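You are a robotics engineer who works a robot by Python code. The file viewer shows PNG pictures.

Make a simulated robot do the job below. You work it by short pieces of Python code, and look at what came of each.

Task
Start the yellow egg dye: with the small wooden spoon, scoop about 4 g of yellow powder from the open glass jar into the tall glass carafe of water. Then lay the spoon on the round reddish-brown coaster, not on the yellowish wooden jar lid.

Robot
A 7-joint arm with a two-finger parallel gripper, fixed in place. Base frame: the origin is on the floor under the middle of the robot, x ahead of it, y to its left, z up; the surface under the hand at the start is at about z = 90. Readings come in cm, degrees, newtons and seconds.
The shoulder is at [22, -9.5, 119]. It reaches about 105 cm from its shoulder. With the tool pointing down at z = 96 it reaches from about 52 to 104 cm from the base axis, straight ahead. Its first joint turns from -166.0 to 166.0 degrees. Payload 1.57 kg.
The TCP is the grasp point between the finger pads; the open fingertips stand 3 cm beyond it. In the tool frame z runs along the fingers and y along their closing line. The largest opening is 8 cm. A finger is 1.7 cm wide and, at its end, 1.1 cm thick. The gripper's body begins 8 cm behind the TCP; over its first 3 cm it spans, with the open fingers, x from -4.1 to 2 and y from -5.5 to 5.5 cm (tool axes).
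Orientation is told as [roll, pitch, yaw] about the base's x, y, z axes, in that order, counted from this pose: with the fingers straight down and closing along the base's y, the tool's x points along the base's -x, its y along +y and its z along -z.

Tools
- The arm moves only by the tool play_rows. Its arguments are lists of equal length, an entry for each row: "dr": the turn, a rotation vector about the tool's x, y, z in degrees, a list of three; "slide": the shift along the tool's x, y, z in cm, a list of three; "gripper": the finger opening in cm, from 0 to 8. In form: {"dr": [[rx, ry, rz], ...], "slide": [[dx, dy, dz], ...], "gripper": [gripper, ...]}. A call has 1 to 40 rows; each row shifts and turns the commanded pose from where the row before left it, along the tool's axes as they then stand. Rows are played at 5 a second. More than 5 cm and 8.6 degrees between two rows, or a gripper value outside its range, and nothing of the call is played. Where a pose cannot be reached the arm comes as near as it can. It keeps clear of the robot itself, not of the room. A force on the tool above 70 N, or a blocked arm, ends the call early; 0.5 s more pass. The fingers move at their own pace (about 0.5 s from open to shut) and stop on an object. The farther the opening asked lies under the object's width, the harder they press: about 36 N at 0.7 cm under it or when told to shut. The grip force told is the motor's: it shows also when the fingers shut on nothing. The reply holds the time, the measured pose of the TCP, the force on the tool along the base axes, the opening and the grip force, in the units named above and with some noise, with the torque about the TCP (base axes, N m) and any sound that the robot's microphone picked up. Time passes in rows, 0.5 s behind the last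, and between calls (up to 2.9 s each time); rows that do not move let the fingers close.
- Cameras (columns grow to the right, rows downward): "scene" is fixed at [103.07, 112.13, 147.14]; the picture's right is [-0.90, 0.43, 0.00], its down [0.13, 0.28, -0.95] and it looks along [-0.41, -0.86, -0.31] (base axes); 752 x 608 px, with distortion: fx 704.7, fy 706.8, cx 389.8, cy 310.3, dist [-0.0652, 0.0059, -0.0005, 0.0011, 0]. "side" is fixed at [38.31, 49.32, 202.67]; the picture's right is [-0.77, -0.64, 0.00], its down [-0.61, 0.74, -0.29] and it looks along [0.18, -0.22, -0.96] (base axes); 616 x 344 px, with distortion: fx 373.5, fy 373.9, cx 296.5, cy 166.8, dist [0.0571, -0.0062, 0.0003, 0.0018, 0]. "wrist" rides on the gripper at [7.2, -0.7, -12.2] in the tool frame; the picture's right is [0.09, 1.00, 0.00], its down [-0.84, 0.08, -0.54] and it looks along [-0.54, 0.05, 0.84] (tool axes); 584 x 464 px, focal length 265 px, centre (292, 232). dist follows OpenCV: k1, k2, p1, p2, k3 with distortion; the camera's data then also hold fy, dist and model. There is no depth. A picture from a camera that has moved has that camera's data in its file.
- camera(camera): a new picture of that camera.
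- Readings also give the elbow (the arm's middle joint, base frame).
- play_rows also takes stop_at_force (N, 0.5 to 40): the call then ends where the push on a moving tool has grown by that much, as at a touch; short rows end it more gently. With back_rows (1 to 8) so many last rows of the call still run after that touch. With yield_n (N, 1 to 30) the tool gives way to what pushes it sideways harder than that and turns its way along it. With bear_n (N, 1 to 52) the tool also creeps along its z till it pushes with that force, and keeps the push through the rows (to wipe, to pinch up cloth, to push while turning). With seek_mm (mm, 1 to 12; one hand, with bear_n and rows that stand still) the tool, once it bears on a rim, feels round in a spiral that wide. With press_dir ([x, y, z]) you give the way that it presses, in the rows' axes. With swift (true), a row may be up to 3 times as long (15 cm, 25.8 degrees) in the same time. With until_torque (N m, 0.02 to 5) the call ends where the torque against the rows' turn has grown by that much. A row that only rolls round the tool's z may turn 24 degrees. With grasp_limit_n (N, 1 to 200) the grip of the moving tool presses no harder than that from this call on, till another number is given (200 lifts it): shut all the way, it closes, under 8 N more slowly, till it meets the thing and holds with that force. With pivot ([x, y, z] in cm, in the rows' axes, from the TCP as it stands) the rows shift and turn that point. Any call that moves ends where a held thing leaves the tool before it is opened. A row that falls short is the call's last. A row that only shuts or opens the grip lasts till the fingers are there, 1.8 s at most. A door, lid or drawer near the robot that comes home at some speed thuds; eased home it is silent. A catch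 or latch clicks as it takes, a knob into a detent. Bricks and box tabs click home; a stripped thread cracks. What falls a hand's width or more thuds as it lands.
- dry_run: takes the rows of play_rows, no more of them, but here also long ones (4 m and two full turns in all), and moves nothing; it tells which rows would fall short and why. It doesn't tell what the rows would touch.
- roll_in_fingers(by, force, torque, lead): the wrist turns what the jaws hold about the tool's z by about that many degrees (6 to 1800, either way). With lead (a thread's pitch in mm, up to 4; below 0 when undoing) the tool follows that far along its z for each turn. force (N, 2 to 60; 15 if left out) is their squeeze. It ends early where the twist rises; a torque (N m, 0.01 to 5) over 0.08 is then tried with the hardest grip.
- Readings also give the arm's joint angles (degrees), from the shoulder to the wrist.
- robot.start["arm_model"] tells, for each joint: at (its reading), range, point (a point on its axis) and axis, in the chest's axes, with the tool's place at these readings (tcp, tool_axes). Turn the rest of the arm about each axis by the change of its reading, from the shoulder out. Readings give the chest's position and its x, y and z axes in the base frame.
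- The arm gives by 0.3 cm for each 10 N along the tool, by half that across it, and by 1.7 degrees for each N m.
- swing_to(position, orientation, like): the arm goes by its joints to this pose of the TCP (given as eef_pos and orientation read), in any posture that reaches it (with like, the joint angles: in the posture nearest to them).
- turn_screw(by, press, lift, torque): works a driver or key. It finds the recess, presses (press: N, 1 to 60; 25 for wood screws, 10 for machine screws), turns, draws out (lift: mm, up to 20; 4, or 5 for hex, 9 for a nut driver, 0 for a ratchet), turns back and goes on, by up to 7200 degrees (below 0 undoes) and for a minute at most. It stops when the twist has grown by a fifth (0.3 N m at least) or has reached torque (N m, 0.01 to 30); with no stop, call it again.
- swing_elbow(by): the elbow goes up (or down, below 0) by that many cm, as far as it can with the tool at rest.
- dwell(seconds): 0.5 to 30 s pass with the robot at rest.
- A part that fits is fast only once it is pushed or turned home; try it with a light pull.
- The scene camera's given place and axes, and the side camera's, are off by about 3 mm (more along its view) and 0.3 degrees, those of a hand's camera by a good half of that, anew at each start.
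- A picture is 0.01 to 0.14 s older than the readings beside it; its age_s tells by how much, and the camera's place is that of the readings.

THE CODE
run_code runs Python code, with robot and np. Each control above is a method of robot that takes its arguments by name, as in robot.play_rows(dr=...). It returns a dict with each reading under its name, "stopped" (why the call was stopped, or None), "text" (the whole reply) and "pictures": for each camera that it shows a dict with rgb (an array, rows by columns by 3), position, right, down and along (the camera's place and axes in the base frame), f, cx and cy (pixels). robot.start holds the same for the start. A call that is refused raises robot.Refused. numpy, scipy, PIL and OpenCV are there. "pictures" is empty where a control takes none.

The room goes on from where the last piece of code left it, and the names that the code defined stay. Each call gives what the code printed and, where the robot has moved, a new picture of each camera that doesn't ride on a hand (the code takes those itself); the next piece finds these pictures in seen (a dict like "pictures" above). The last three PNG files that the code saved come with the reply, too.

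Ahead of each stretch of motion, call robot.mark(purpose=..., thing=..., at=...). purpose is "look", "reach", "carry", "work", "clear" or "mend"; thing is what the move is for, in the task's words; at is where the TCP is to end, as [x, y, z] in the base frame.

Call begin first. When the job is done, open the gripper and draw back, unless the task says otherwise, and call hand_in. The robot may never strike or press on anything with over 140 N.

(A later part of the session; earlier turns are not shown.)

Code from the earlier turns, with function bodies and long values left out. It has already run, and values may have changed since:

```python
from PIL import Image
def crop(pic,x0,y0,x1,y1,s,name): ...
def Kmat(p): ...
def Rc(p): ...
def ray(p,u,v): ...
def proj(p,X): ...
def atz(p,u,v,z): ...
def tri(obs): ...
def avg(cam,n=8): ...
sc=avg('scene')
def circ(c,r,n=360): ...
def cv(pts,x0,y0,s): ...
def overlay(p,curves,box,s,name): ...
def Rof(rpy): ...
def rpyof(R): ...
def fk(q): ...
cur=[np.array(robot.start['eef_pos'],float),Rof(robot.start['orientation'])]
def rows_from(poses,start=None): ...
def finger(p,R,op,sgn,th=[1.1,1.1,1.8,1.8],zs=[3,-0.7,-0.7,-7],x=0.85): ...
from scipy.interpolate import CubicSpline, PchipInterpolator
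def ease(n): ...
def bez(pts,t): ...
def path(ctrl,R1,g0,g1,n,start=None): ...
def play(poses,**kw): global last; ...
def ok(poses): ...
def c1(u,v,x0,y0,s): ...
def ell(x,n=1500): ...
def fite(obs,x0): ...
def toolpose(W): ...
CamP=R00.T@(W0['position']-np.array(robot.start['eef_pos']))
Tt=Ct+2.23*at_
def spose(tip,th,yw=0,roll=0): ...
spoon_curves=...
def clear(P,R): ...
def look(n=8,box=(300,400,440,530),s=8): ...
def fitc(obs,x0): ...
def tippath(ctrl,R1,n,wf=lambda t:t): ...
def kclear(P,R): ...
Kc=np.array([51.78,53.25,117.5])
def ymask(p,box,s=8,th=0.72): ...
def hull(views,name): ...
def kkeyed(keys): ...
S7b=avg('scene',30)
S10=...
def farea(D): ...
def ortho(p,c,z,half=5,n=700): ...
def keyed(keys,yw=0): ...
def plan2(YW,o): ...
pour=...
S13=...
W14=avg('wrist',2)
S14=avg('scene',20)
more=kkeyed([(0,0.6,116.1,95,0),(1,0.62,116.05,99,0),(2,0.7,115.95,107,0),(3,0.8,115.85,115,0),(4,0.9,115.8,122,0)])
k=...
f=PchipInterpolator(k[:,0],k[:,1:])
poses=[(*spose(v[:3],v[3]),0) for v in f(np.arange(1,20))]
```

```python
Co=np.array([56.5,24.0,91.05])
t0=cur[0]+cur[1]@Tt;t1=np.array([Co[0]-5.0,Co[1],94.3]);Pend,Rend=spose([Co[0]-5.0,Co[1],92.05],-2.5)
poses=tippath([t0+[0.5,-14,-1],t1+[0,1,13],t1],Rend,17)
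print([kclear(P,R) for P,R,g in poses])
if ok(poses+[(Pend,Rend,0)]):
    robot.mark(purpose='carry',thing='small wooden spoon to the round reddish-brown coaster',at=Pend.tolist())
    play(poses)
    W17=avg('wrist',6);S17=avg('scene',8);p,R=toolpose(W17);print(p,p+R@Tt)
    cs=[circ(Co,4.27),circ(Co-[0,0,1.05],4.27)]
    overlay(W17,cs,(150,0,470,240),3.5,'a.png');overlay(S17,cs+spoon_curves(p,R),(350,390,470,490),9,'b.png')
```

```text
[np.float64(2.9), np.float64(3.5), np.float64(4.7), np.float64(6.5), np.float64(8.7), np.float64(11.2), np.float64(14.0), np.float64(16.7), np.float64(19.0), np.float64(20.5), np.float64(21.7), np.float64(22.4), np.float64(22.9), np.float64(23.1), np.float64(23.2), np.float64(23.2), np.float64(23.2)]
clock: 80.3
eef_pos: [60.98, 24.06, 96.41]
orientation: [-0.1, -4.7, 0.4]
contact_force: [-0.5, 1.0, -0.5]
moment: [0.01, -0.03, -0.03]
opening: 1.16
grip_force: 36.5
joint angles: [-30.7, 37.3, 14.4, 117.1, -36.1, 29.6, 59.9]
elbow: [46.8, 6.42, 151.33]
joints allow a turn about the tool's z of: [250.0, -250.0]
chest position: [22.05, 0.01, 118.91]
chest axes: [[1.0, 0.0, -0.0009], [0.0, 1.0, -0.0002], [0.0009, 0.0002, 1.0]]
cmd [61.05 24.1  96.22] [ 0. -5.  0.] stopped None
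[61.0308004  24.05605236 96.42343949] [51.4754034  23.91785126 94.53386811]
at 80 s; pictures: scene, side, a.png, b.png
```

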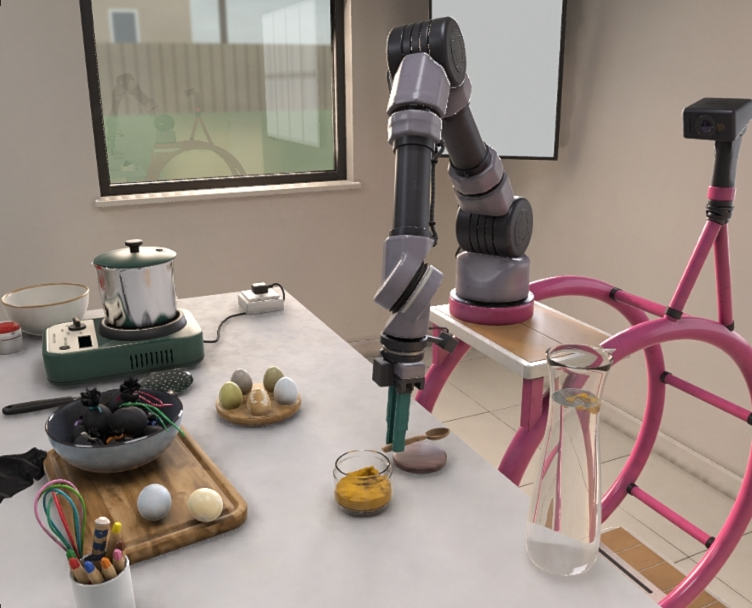

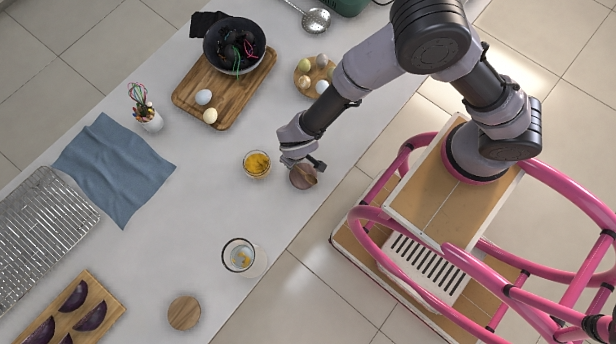

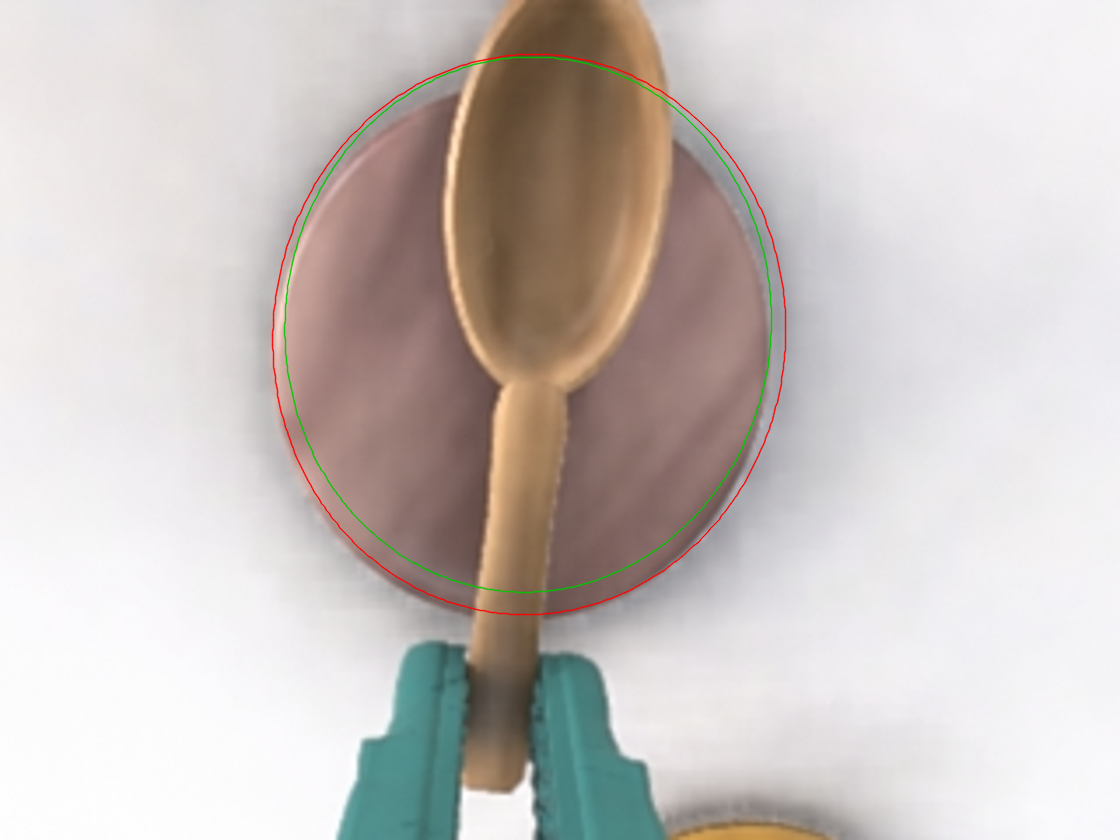

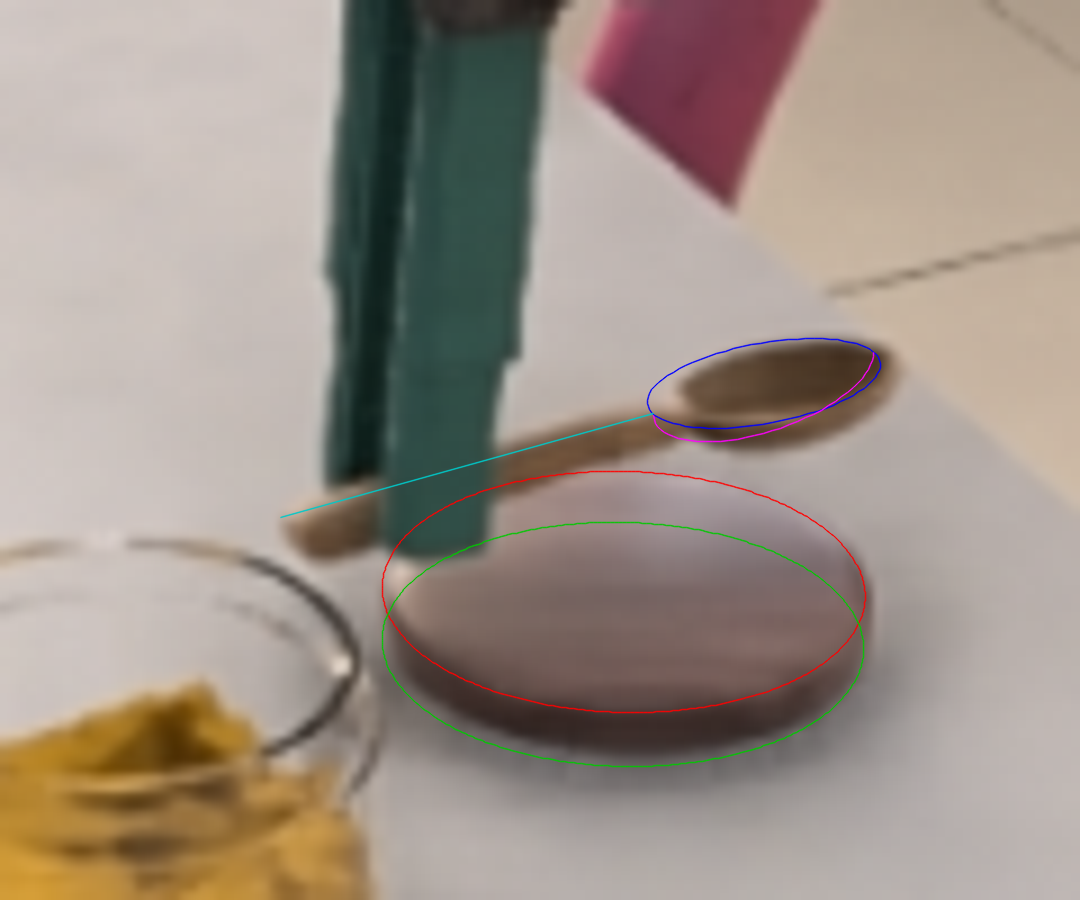

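```python
poses=tippath([np.array([51.55,24.0,91.6])],Rend,10)
robot.mark(purpose='carry',thing='small wooden spoon onto the round reddish-brown coaster',at=poses[-1][0].tolist())
play(poses,stop_at_force=2.5)
W18=avg('wrist',4);S18=avg('scene',8);p,R=toolpose(W18);print(p,p+R@Tt)
overlay(W18,spoon_curves(p,R)[:1],(150,0,470,240),3.5,'a.png');crop(S18,360,410,470,490,10,'b.png')
```

```text
clock: 82.6
eef_pos: [60.92, 24.08, 94.23]
orientation: [-0.1, -5.0, 0.4]
contact_force: [0.6, -0.3, 1.7]
moment: [-0.01, 0.03, -0.01]
opening: 1.16
grip_force: 36.6
joint angles: [-32.2, 39.6, 12.6, 117.1, -36.5, 26.7, 61.9]
elbow: [47.46, 7.66, 149.88]
joints allow a turn about the tool's z of: [220.0, -250.0]
chest position: [22.05, 0.01, 118.91]
chest axes: [[1.0, 0.0, -0.0009], [0.0, 1.0, -0.0002], [0.0009, 0.0002, 1.0]]
stopped in row 9: the force on the tool changed by as much as was asked; the commanded pose now lies on the row's line, as far along as the tool got
cmd [61.1  24.1  93.52] [ 0. -5.  0.] stopped stopped in row 9: the force on the tool changed by as much as was asked; the commanded pose now lies on the row's line, as far along as the tool got
[60.95674718 23.95259688 94.28434445] [51.40312621 23.83063442 92.38311589]
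at 83 s; pictures: scene, side, a.png, b.png
```

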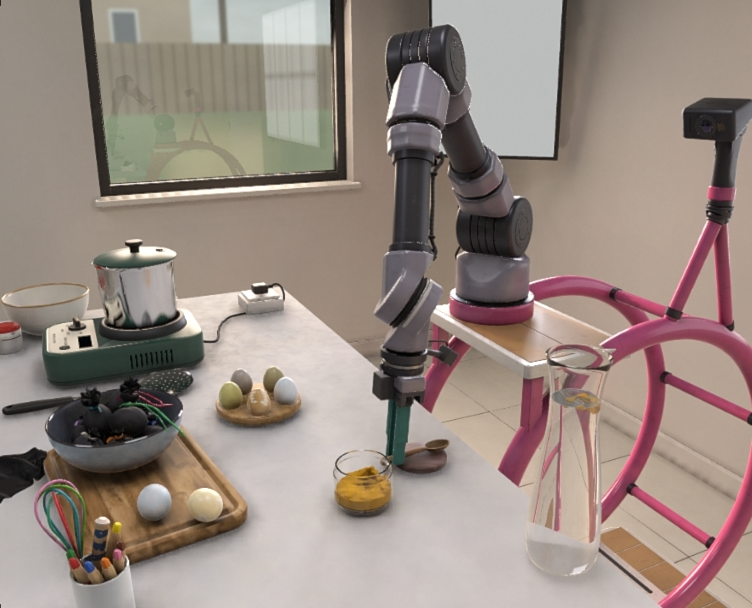

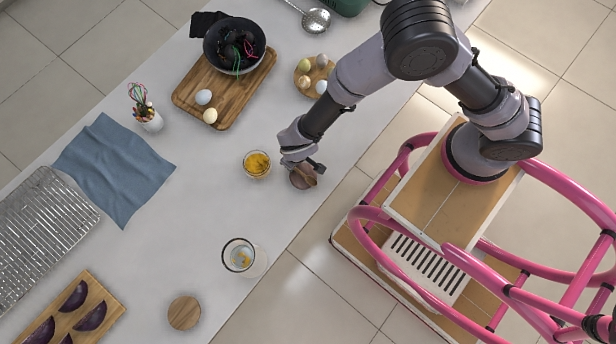

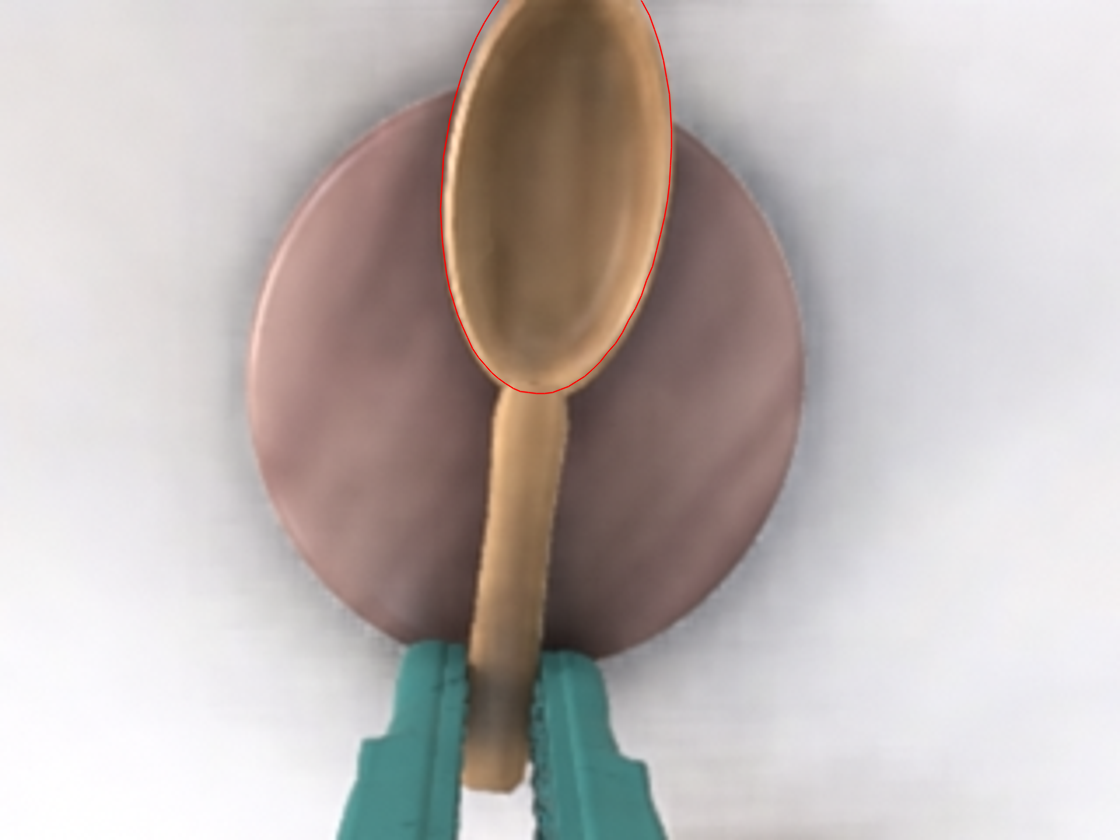

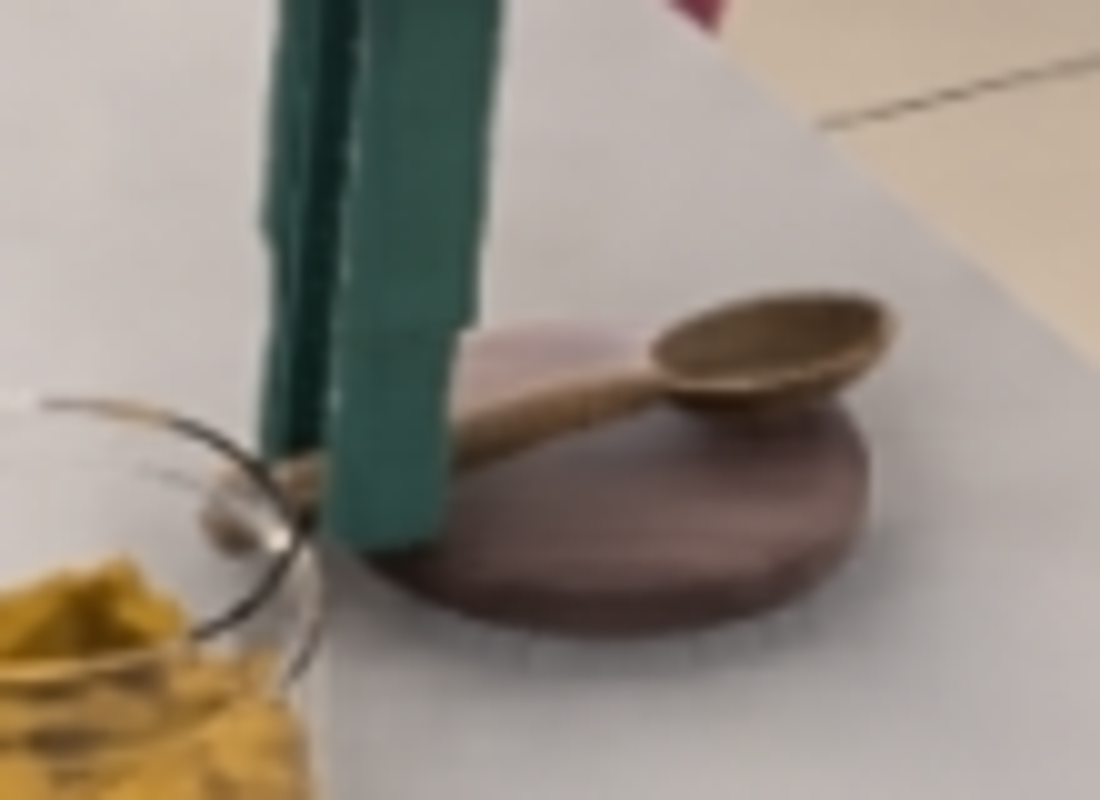

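```python
p,R=cur[0].copy(),cur[1].copy();p1=p+[0,0,0.06];pe=p+[0,0,17]
poses=[(p1,R,1.8),(p1,R,2.6),(p1,R,3.0),(p1+[0,0,0.1],R,3.2)]+path([pe],R,3.2,8,10,start=(p1+[0,0,0.1],R))
if ok(poses):
    robot.mark(purpose='clear',thing='small wooden spoon',at=pe.tolist())
    play(poses)
    W19=avg('wrist',4);S19=avg('scene',8);D19=avg('side',8)
    crop(W19,0,0,584,320,2,'a.png');crop(S19,310,330,640,600,3.6,'b.png')
    a_=S19['rgb'].astype(float);b_=sc['rgb'].astype(float);a_*=np.median(b_)/np.median(a_)
    Image.fromarray(np.clip(np.abs(a_-b_)*4,0,255).astype(np.uint8)).resize((1128,912)).save('c.png')
```

```text
clock: 86.4
eef_pos: [61.09, 24.11, 111.21]
orientation: [0.3, -4.7, 0.0]
contact_force: [0.1, -0.4, 0.1]
moment: [0.0, -0.03, -0.04]
opening: 7.83
grip_force: 0.2
joint angles: [-24.5, 22.7, 21.5, 113.2, -29.9, 50.2, 43.0]
elbow: [39.72, 0.04, 157.75]
joints allow a turn about the tool's z of: [260.0, -240.0]
chest position: [22.05, -0.01, 118.91]
chest axes: [[1.0, 0.0, -0.0009], [0.0, 1.0, 0.0], [0.0009, 0.0, 1.0]]
cmd [ 60.92  24.08 111.23] [-0.1 -5.   0.4] stopped None
at 86 s; pictures: scene, side, a.png, b.png, c.png
```

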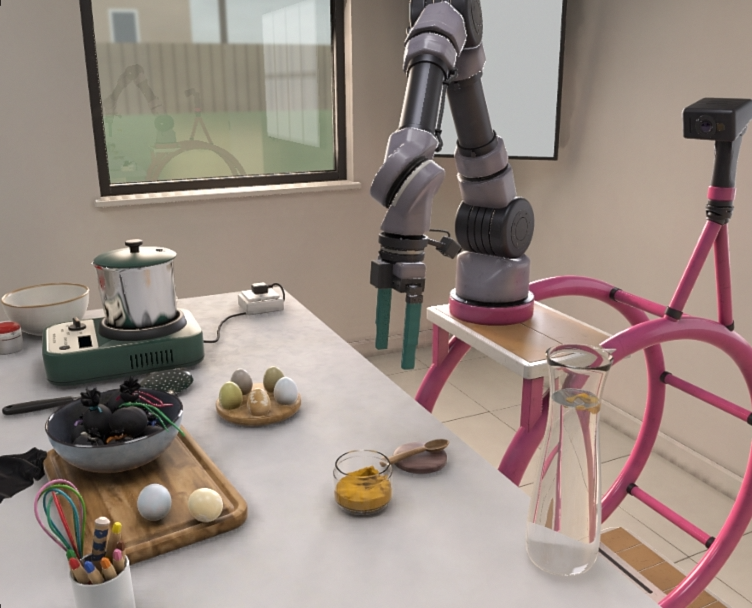

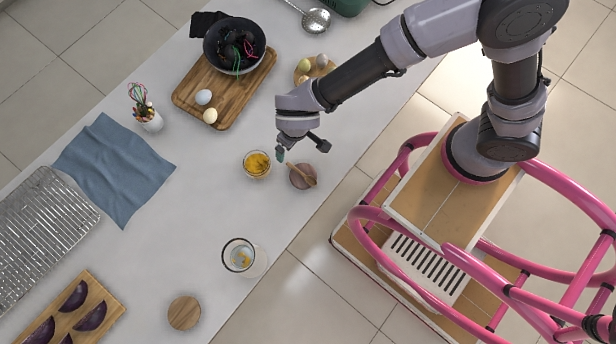

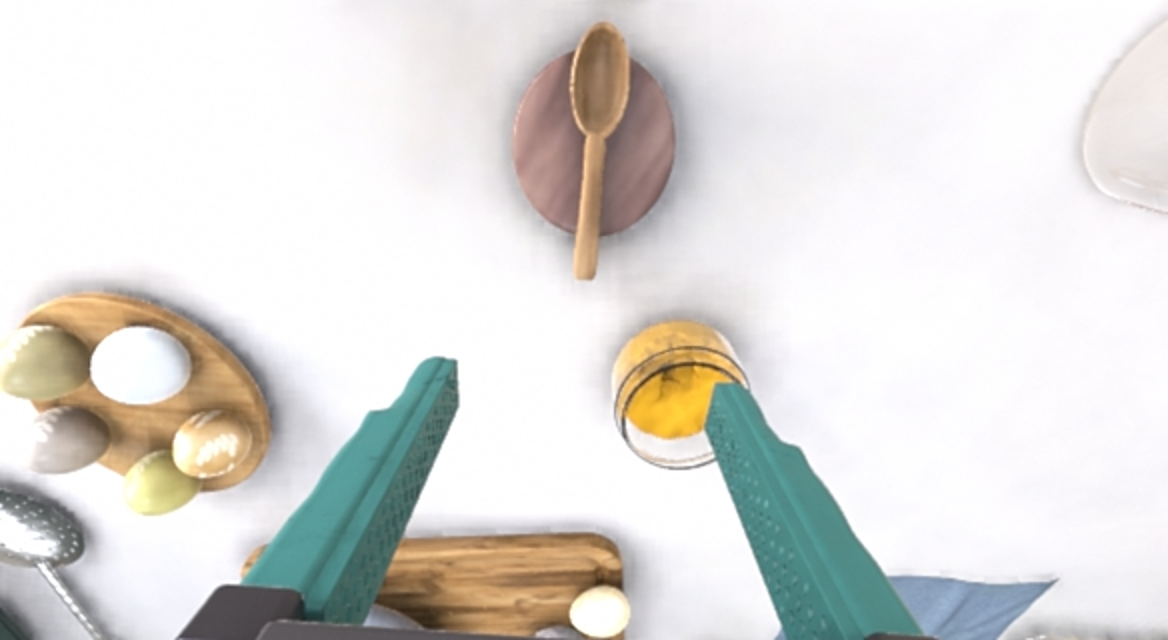

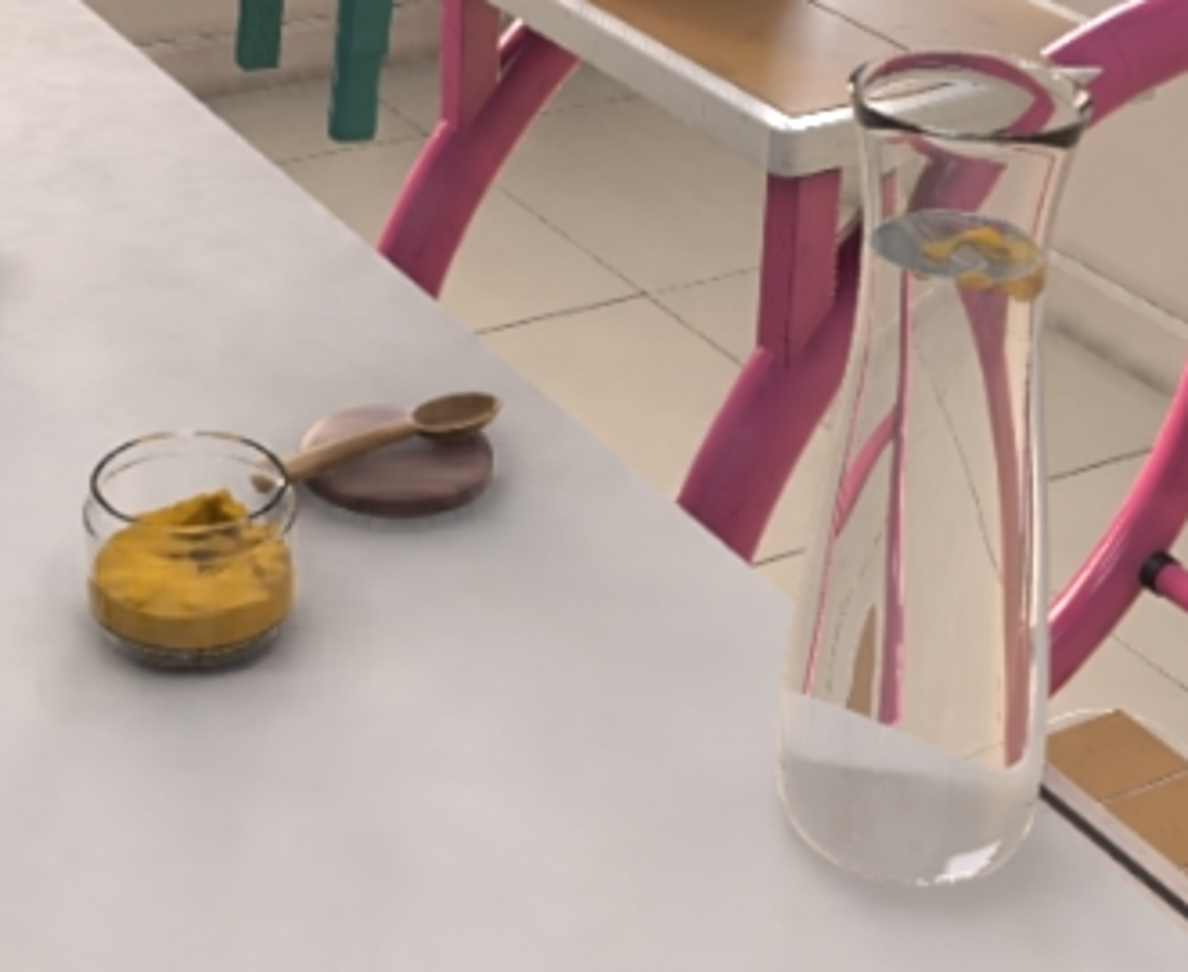

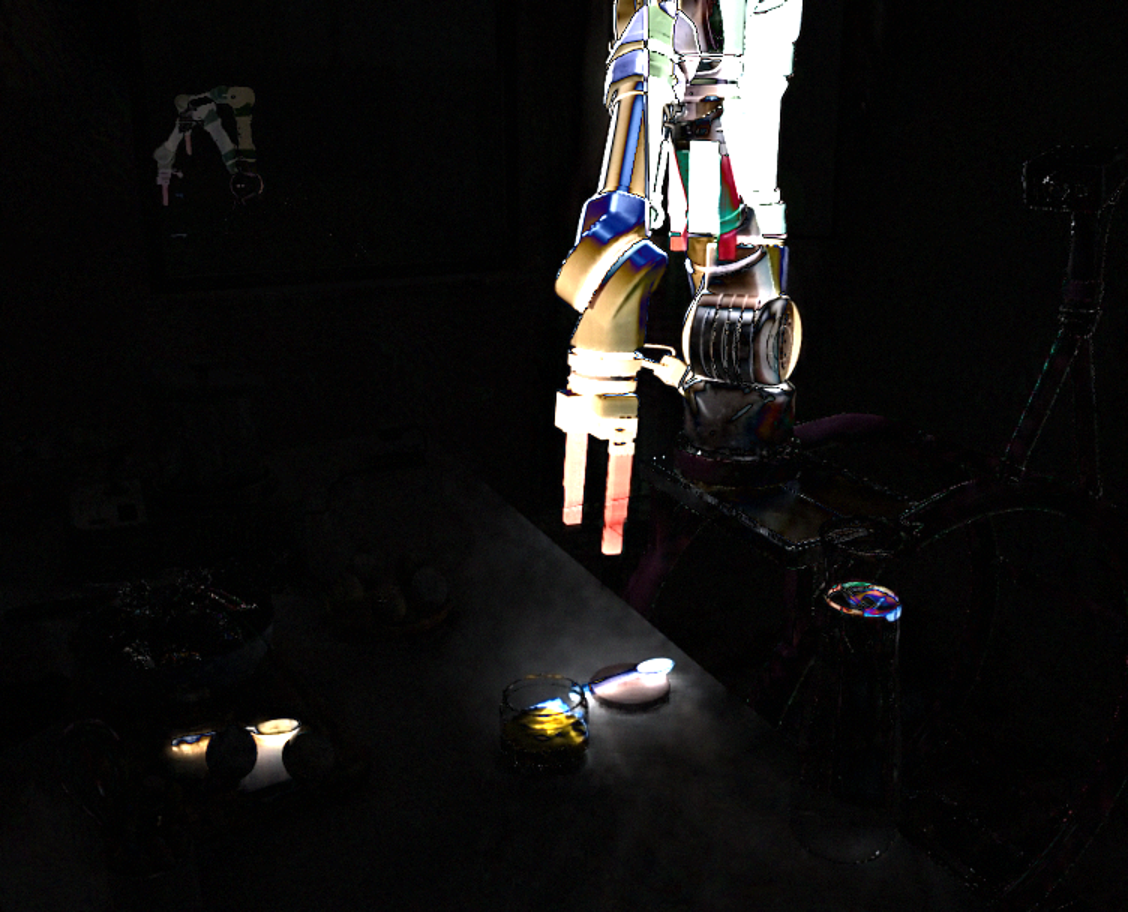

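Request:
hand_in()

```text
Handed in.
```

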